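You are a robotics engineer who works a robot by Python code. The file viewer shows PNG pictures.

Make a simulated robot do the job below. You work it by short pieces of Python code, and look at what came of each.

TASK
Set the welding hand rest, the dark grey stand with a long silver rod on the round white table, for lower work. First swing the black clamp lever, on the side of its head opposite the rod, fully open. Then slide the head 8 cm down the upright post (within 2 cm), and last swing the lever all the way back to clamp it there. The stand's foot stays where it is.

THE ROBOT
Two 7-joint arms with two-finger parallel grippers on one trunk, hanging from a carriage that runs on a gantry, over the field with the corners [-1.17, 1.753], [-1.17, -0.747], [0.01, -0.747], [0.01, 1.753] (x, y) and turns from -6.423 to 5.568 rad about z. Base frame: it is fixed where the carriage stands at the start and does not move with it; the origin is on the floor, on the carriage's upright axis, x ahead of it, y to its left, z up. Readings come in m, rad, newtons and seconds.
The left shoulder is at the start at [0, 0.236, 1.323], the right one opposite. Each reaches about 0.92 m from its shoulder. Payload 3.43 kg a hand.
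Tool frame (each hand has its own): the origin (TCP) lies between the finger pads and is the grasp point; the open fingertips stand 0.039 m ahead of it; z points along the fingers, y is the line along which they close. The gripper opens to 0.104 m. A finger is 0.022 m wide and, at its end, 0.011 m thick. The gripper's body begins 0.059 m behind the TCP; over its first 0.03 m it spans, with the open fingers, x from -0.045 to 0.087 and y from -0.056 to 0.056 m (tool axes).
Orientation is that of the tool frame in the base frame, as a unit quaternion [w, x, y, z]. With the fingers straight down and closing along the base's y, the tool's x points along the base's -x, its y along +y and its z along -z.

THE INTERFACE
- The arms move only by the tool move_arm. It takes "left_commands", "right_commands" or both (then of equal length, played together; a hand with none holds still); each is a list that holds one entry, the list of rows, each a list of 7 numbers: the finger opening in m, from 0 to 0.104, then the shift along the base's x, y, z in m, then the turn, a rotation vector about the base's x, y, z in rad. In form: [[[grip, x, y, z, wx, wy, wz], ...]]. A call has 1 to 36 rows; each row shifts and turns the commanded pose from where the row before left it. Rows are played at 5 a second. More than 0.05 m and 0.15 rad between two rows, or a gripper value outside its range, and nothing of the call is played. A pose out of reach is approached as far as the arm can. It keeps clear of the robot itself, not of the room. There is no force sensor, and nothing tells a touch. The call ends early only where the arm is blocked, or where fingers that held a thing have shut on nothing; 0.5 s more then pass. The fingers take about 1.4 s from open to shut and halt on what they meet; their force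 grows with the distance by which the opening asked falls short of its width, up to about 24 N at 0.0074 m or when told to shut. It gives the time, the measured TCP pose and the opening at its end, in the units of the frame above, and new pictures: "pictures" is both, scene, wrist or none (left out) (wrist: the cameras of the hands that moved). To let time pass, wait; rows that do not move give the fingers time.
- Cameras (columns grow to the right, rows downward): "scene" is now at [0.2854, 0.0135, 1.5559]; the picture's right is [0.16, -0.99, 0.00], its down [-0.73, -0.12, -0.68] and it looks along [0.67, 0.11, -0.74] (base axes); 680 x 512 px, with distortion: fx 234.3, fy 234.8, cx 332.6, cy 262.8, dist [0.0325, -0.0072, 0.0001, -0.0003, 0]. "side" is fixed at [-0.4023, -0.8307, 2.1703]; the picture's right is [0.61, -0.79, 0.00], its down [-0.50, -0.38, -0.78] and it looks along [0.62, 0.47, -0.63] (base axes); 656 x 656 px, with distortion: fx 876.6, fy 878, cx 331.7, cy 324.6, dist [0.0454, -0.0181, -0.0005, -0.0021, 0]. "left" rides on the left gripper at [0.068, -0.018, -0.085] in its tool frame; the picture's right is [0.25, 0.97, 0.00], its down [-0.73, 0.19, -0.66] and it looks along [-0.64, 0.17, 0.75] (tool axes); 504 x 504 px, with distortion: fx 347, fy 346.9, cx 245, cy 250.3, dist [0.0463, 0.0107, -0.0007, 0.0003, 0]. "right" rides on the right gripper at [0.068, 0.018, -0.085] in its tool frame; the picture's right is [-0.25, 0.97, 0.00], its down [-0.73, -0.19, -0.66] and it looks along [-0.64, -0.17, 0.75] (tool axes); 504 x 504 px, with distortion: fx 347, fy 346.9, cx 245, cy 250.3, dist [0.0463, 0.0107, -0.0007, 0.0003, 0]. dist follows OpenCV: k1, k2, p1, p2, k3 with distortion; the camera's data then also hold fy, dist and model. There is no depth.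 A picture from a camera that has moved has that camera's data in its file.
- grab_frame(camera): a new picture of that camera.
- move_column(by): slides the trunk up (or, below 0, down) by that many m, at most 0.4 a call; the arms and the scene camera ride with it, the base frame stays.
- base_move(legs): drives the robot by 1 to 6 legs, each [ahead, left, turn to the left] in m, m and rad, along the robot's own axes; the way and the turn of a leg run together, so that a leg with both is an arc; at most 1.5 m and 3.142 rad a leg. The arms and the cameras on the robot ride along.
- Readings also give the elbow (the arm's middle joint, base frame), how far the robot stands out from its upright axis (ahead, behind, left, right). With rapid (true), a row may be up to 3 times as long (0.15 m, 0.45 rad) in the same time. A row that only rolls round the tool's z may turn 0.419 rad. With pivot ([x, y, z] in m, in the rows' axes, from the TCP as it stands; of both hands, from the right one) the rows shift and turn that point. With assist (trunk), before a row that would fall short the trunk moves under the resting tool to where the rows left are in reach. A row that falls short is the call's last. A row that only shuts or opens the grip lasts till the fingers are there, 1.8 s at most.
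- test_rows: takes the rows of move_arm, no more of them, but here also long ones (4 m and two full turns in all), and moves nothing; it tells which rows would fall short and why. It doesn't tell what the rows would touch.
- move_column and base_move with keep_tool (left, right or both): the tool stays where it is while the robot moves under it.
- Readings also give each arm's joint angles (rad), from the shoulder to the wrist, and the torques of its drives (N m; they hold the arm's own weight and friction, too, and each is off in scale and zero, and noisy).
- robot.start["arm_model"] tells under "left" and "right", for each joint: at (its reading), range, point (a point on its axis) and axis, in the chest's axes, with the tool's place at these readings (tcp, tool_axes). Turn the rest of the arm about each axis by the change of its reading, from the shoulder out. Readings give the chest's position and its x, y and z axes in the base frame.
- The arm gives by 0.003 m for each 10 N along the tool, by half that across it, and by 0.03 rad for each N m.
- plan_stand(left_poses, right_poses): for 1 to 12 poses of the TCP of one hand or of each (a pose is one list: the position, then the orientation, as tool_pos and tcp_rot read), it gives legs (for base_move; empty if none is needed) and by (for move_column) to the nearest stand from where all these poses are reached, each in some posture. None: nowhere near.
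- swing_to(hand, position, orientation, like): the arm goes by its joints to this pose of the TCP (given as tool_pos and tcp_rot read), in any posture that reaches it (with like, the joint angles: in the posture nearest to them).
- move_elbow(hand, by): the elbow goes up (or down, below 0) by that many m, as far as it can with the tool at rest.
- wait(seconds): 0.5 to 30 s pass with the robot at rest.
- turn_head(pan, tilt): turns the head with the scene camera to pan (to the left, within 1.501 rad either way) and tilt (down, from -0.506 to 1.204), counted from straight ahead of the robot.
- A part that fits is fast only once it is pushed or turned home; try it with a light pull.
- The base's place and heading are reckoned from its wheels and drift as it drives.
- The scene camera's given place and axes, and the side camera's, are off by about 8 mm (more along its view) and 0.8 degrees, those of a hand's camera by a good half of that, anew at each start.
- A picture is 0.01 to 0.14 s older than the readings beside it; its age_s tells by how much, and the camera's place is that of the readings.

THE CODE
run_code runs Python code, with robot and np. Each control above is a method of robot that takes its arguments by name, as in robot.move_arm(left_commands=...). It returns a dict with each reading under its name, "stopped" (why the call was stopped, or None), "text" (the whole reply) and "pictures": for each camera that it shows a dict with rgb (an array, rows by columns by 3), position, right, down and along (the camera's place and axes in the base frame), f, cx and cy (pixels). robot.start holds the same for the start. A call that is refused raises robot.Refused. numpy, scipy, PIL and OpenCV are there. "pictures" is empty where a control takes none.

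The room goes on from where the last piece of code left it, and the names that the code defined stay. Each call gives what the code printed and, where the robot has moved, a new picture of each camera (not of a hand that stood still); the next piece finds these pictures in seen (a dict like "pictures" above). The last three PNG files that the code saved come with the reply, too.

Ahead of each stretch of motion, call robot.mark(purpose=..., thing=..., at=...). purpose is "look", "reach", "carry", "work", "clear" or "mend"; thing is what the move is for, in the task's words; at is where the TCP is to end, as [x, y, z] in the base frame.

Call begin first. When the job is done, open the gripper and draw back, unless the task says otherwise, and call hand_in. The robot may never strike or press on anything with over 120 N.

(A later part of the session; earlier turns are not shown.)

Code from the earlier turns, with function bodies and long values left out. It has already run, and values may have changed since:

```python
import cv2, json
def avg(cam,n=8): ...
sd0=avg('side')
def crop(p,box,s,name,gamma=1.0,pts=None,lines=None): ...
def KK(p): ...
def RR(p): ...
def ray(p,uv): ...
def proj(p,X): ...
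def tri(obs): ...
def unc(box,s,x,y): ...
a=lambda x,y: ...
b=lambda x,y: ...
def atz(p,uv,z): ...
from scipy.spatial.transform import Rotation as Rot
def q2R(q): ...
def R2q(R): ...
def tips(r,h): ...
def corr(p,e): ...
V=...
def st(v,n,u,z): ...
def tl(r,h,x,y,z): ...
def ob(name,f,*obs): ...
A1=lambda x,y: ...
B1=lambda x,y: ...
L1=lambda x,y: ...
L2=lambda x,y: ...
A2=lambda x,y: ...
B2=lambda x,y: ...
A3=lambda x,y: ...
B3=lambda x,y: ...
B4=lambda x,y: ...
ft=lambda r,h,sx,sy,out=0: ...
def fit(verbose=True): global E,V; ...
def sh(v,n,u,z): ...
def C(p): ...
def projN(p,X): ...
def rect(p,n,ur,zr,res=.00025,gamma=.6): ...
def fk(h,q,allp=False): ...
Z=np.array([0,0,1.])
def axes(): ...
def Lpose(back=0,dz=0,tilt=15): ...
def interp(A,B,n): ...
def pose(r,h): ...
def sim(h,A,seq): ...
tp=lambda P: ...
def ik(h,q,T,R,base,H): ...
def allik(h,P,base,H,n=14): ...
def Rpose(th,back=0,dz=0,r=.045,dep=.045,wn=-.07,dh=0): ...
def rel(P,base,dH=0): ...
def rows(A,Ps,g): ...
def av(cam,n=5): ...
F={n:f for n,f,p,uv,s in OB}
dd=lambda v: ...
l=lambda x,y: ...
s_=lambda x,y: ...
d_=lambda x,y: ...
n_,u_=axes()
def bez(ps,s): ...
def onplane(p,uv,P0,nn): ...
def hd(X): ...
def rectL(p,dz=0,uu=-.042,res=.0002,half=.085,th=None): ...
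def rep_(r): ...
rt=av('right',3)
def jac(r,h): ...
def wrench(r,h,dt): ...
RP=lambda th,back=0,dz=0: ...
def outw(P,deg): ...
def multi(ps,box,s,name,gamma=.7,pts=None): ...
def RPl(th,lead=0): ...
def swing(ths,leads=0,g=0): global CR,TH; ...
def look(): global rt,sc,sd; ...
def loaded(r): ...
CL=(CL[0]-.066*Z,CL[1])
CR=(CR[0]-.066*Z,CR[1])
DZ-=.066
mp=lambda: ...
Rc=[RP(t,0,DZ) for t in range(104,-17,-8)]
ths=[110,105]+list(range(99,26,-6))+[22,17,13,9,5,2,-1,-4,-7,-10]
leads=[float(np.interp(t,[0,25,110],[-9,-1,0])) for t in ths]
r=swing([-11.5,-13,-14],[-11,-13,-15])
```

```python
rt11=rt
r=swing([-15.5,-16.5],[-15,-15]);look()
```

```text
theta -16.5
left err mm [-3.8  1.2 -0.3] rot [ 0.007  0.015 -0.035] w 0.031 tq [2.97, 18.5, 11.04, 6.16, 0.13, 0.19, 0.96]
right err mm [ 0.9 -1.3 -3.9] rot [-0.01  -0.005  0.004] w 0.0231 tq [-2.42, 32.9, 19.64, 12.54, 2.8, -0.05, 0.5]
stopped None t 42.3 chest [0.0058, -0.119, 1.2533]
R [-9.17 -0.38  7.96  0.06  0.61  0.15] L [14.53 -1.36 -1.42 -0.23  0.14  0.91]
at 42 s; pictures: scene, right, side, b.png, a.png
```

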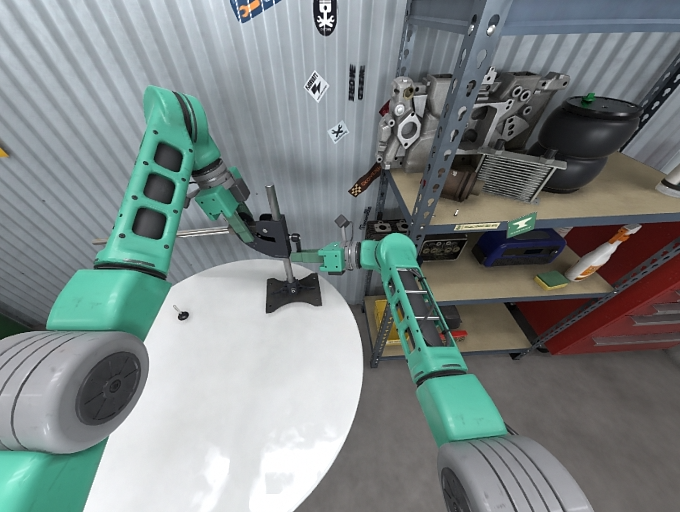

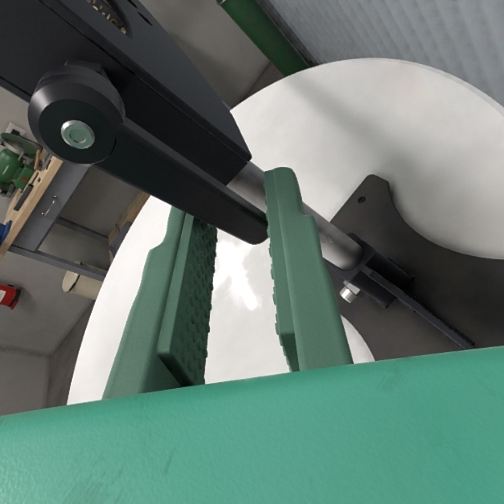

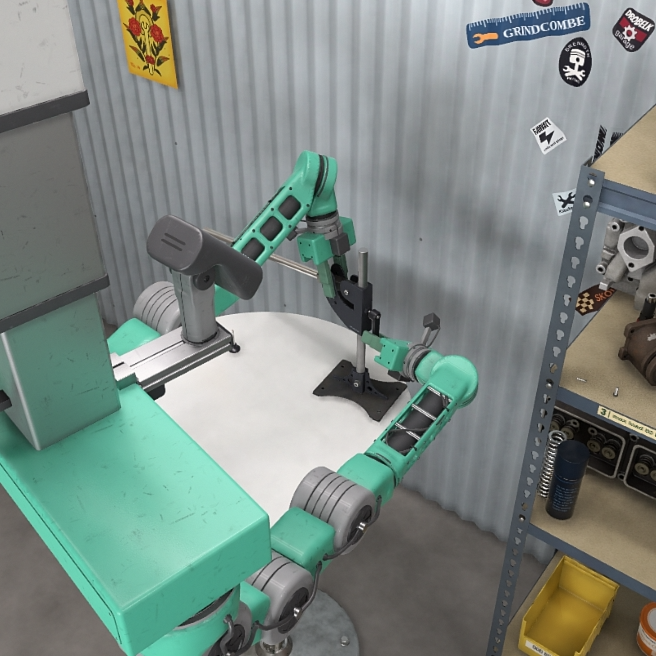

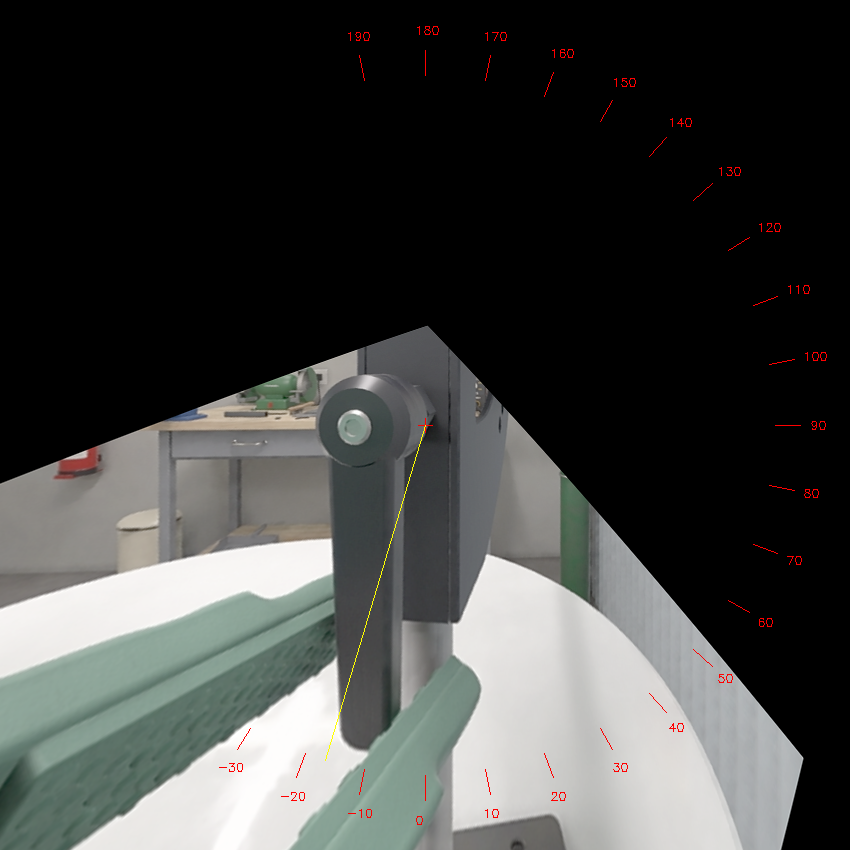

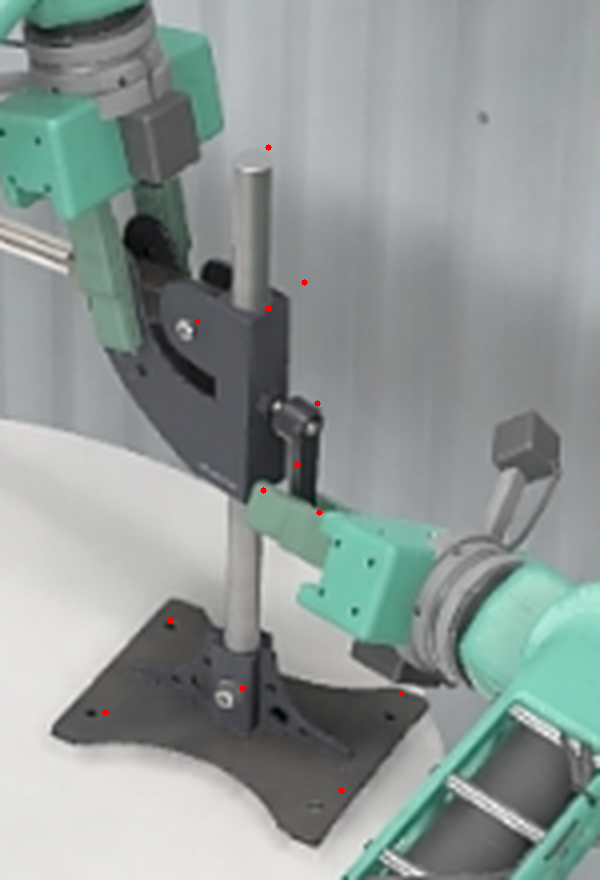

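```python
robot.mark(purpose='work',thing='black clamp lever',at=[float(x) for x in RP(0,0,DZ)[0]])
r=swing([-13,-10,-7,-4,-1.5,.5],[-12,-9,-7,-5,-3,-2]);look()
```

```text
theta 0.5
left err mm [-2.  -0.2 -2.1] rot [-0.005 -0.001 -0.004] w 0.029 tq [2.57, 17.94, 11.63, 6.03, 0.34, 0.65, 0.2]
right err mm [-0.9 -1.8 -2.6] rot [-0.008 -0.001  0.008] w 0.014 tq [-1.54, 36.33, 21.13, 13.89, 2.82, 1.8, 0.21]
stopped None t 43.9 chest [0.005, -0.1207, 1.2533]
R [ 2.6   3.09  8.48 -0.03  0.32  0.06] L [ 3.85  0.16 -0.23 -0.13 -0.03  0.17]
at 44 s; pictures: scene, right, side, b.png, a.png
```

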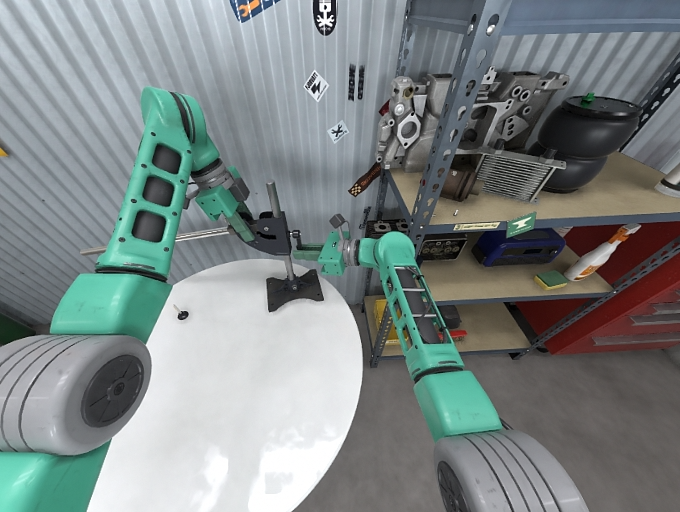

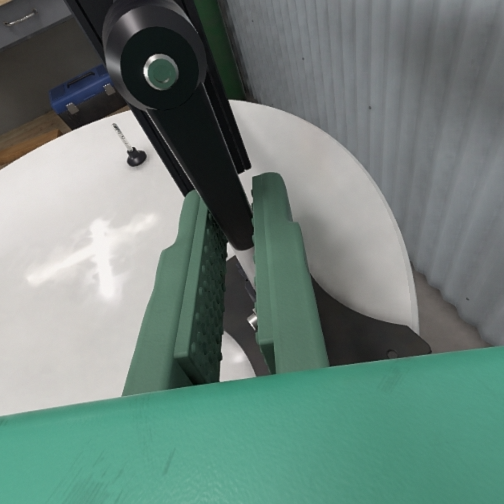

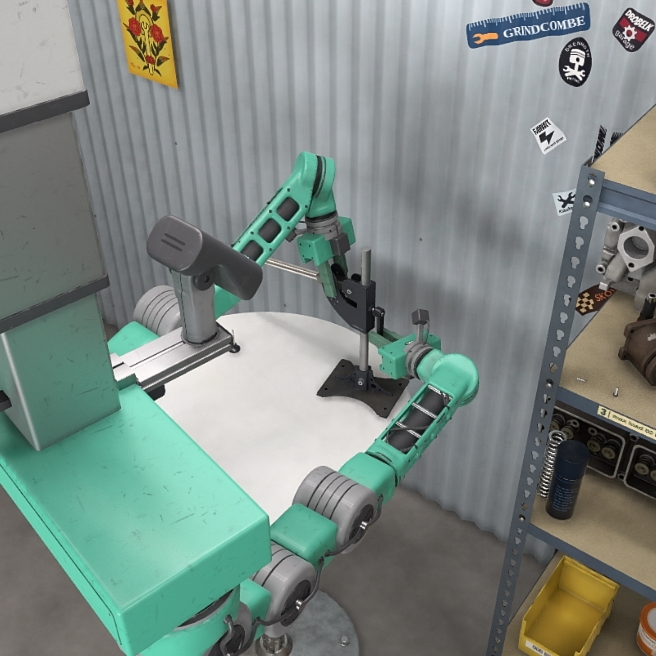

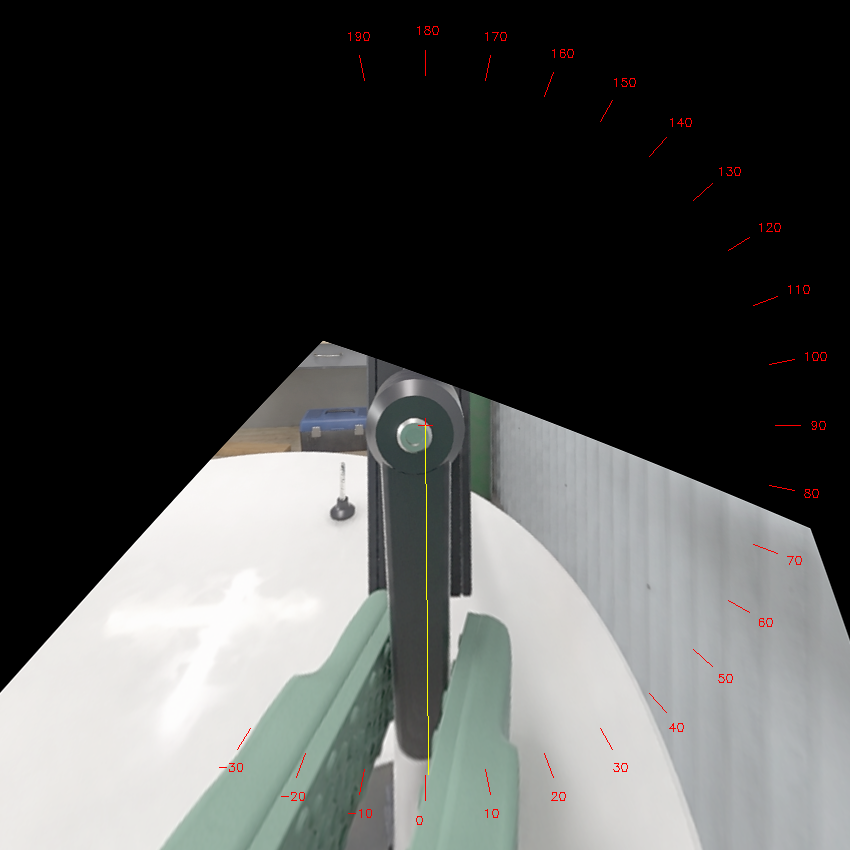

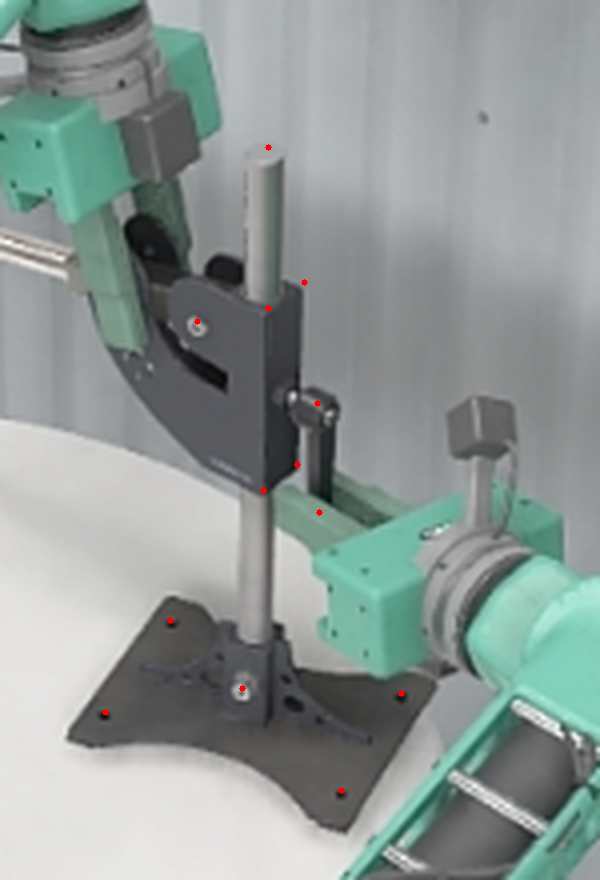

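```python
zr=CR[1][:,2];zl=CL[1][:,2]
Rp=[CR]+[(bez([CR[0],CR[0]-.04*zr,CR[0]-.075*zr,CR[0]-.08*zr-.07*n_],s),CR[1]) for s in np.linspace(0,1,15)[1:]]
gr=[.023]*4+list(np.linspace(.028,.09,11))
Lp=[CL]*5+[(bez([CL[0],CL[0]-.06*zl,CL[0]-.135*zl,CL[0]-.14*zl-.07*n_],s),CL[1]) for s in np.linspace(0,1,11)[1:]]
gl=[0,.035,.045,.055,.07,.08,.09]+[.1]*8
for (T_,R_),g in zip(Lp[5:],gl[5:]): print(hd(T_+R_@[0,g/2,.039]).round(3))
lr,rr=rows(CL,Lp,gl),rows(CR,Rp,gr)
t=robot.test_rows(left_commands=[lr],right_commands=[rr])['text'];print(t)
if t.startswith('every'):
    robot.mark(purpose='clear',thing='welding hand rest',at=[float(x) for x in Rp[-1][0]])
    r=robot.move_arm(left_commands=[lr],right_commands=[rr]);CL,CR=Lp[-1],Rp[-1];rep_(r)
    sd=av('side');sc=av('scene')
    multi([sd0,sd],(300,210,430,430),4,'a.png',pts=None)
    crop(C(sd),(300,230,430,430),5,'b.png',.7,mp());crop(C(sc),(205,170,345,325),6,'c.png',.7,mp())
```

```text
[0.04  0.071 1.141]
[0.044 0.076 1.159]
[0.048 0.081 1.177]
[0.045 0.085 1.194]
[0.041 0.09  1.21 ]
[0.035 0.094 1.225]
[0.026 0.097 1.238]
[0.014 0.1   1.248]
[-1.000e-03  1.020e-01  1.255e+00]
[-0.02   0.103  1.258]
left hand would fall short: row 13, 14, 15 (row 13: joint 4, 6 at its end (1 is at the shoulder); short by 0.01 m and 0.0 rad; the last pose is in reach with the trunk moved by 0.15 m; with assist the robot looks for a place from which the rows are in reach)
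at 44 s; pictures: scene, side
```

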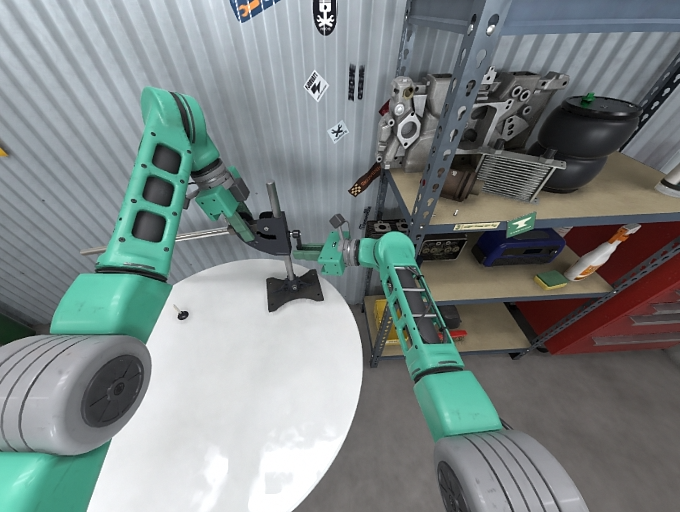

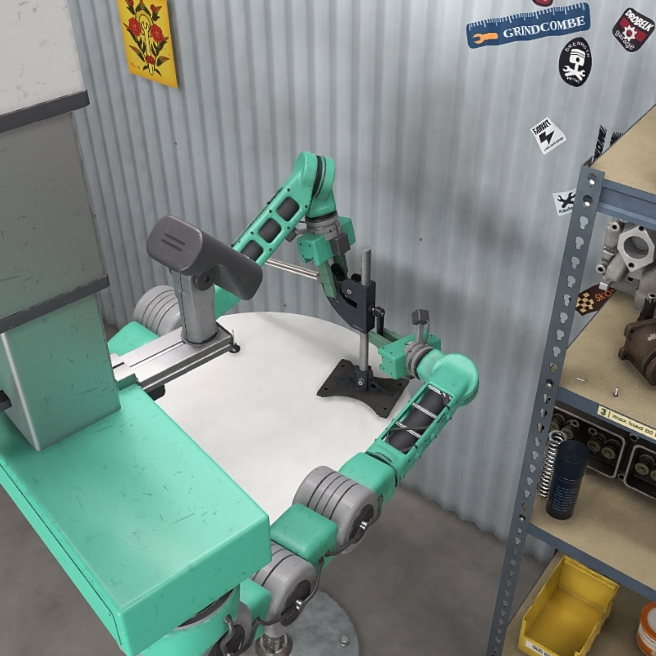

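```python
for lean,back in((14,.04),(18,.03),(12,.015)):
    Lp=[CL]*5+[(bez([CL[0],CL[0]-.06*zl,CL[0]-.13*zl,CL[0]-.145*zl-back*n_],s),Rot.from_rotvec(-u_*np.radians(lean*max(0,s-.2)/.8)).as_matrix()@CL[1]) for s in np.linspace(0,1,11)[1:]]
    lr,rr=rows(CL,Lp,gl),rows(CR,Rp,gr)
    t=robot.test_rows(left_commands=[lr],right_commands=[rr])['text'];print(lean,back,t)
    if t.startswith('every'):break
if t.startswith('every'):
    robot.mark(purpose='clear',thing='welding hand rest',at=[float(x) for x in Rp[-1][0]])
    r=robot.move_arm(left_commands=[lr],right_commands=[rr]);CL,CR=Lp[-1],Rp[-1];rep_(r)
    sd=av('side');sc=av('scene')
    multi([sd0,sd],(300,210,430,430),4,'a.png',pts=None)
    crop(C(sd),(300,230,430,430),5,'b.png',.7,mp());crop(C(sc),(205,170,345,325),6,'c.png',.7,mp())
```

```text
14 0.04 every row is in reach
left err mm [ 0.6 -0.9 -1.3] rot [ 0.003 -0.002 -0.   ] w 0.1 tq [1.86, 16.04, 8.88, 4.74, 0.2, 0.56, 0.14]
right err mm [ 1.  -1.5 -0.9] rot [-0.001  0.002  0.001] w 0.0899 tq [0.66, 23.0, 15.68, 9.53, 1.09, 0.78, 0.0]
stopped None t 47.8 chest [0.0053, -0.1204, 1.2556]
at 48 s; pictures: scene, right, left, side, a.png, b.png, c.png
```

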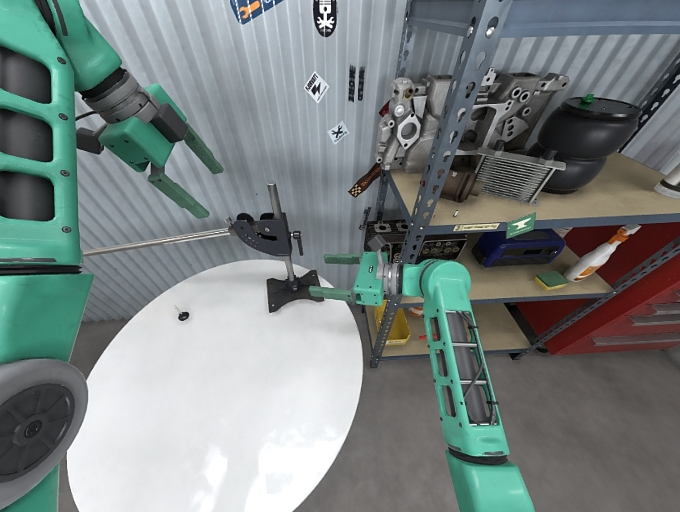

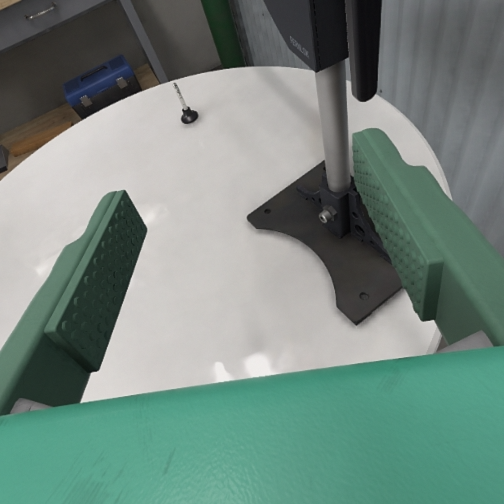

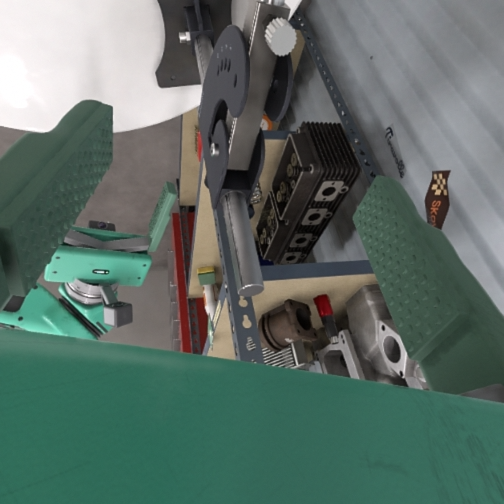

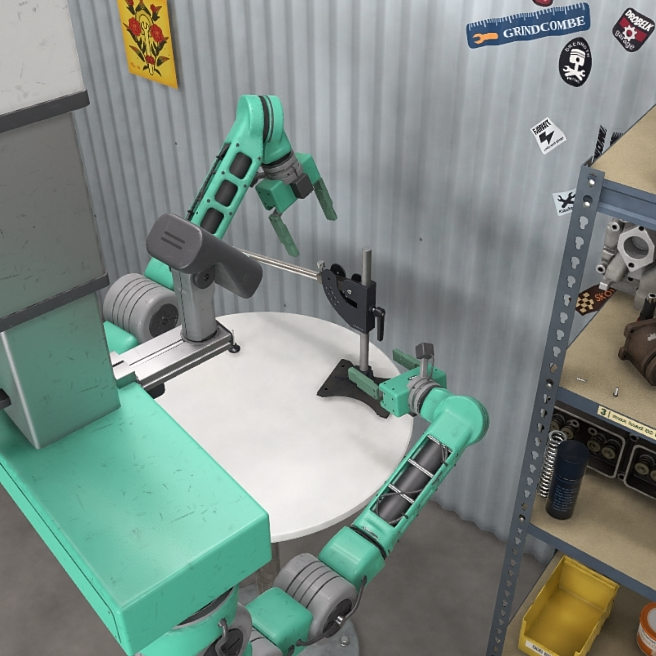

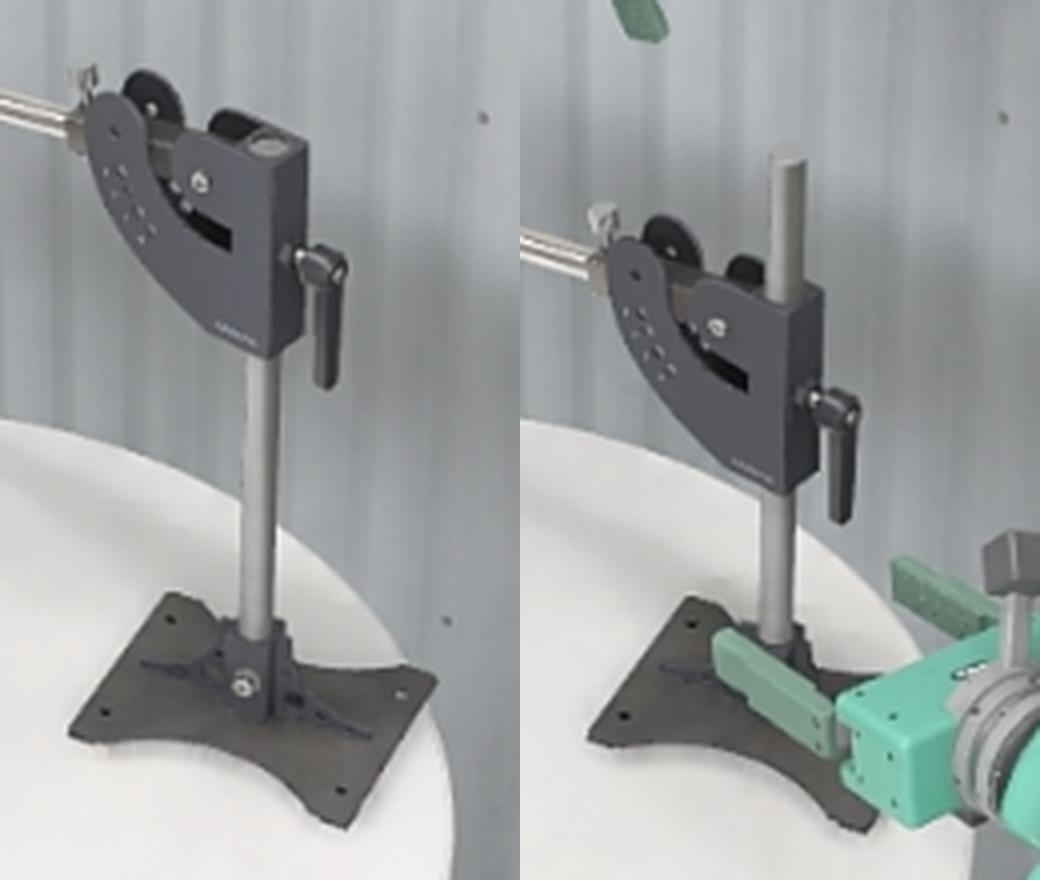

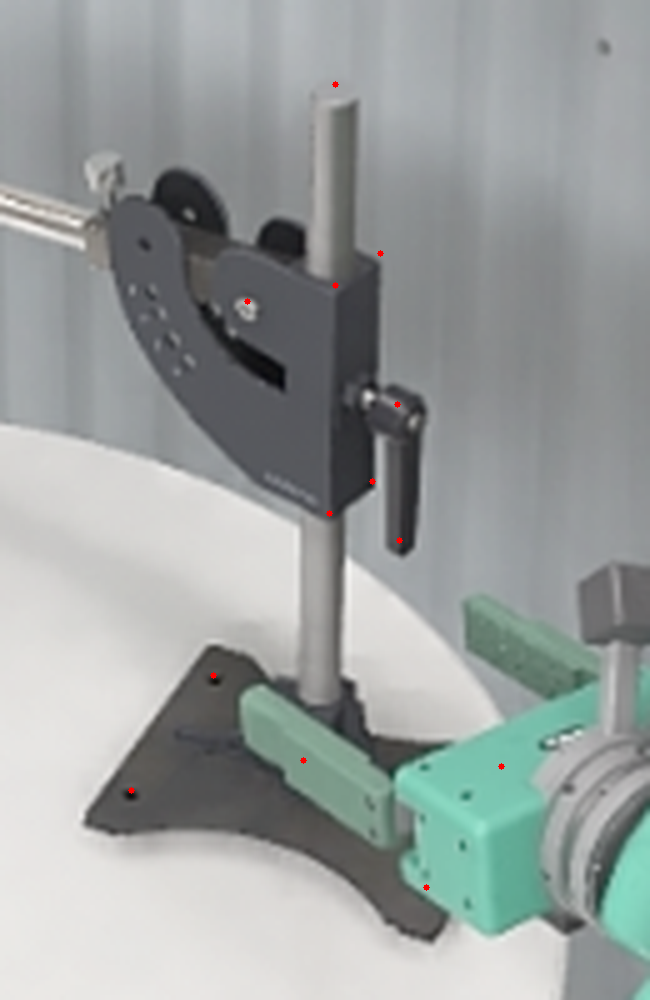

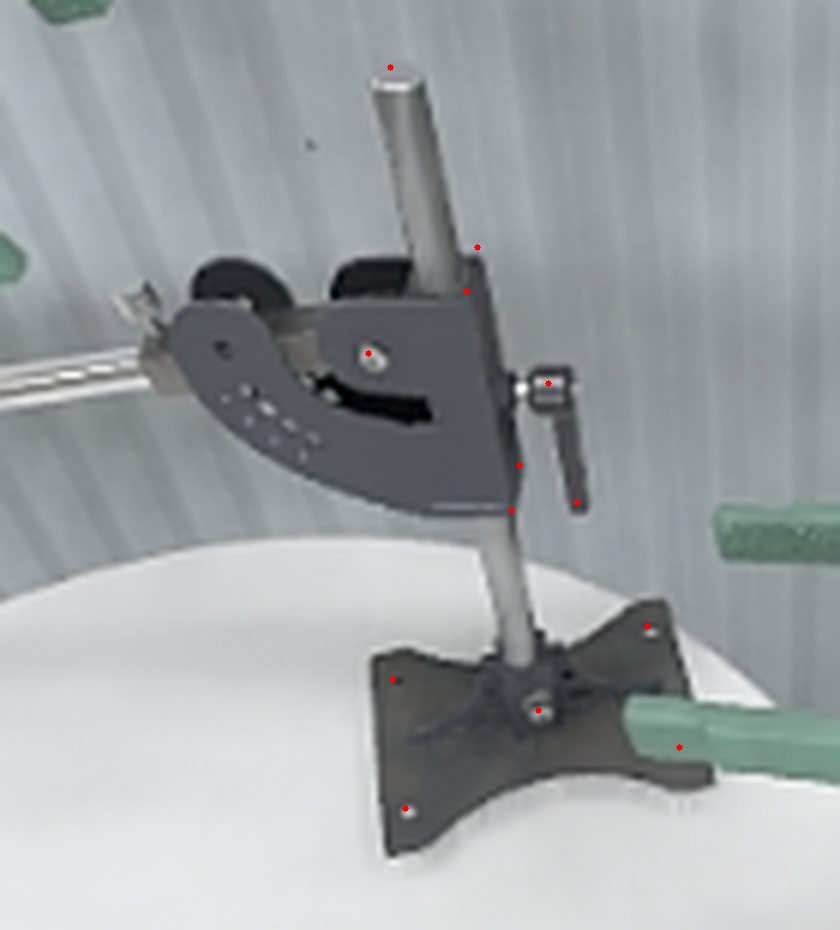

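```python
robot.wait(seconds=2)
sd2=av('side')
g=lambda p:cv2.cvtColor(p['rgb'][260:345,315:395],cv2.COLOR_RGB2GRAY).astype(np.float32)
print(cv2.findTransformECC(g(sd),g(sd2),np.eye(2,3,dtype=np.float32),cv2.MOTION_TRANSLATION))
```

```text
(0.9999842790647827, array([[1.        , 0.        , 0.00179902],
       [0.        , 1.        , 0.00191217]], dtype=float32))
at 50 s; pictures: scene, side
```

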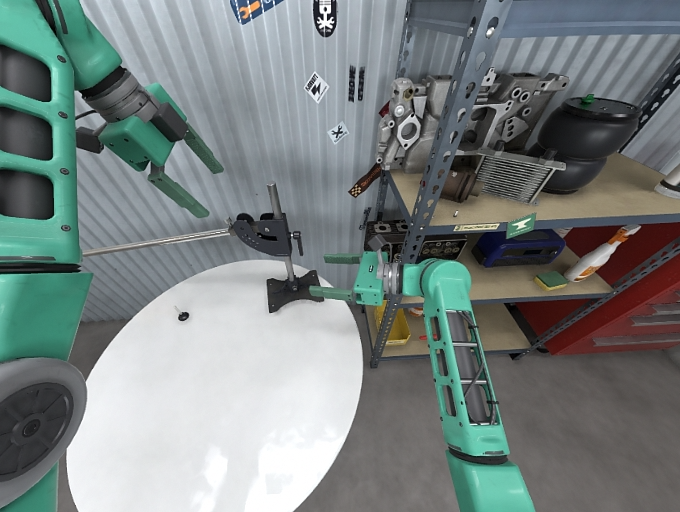

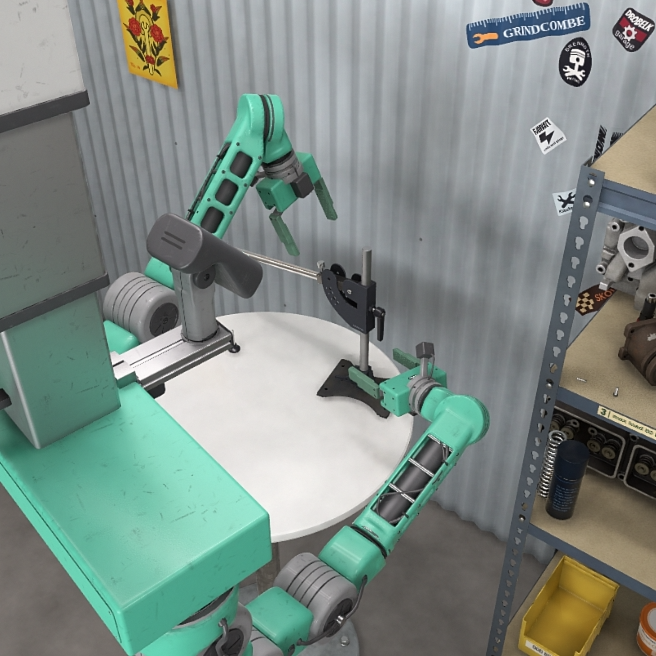

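Request:
hand_in()

```text
Handed in.
```

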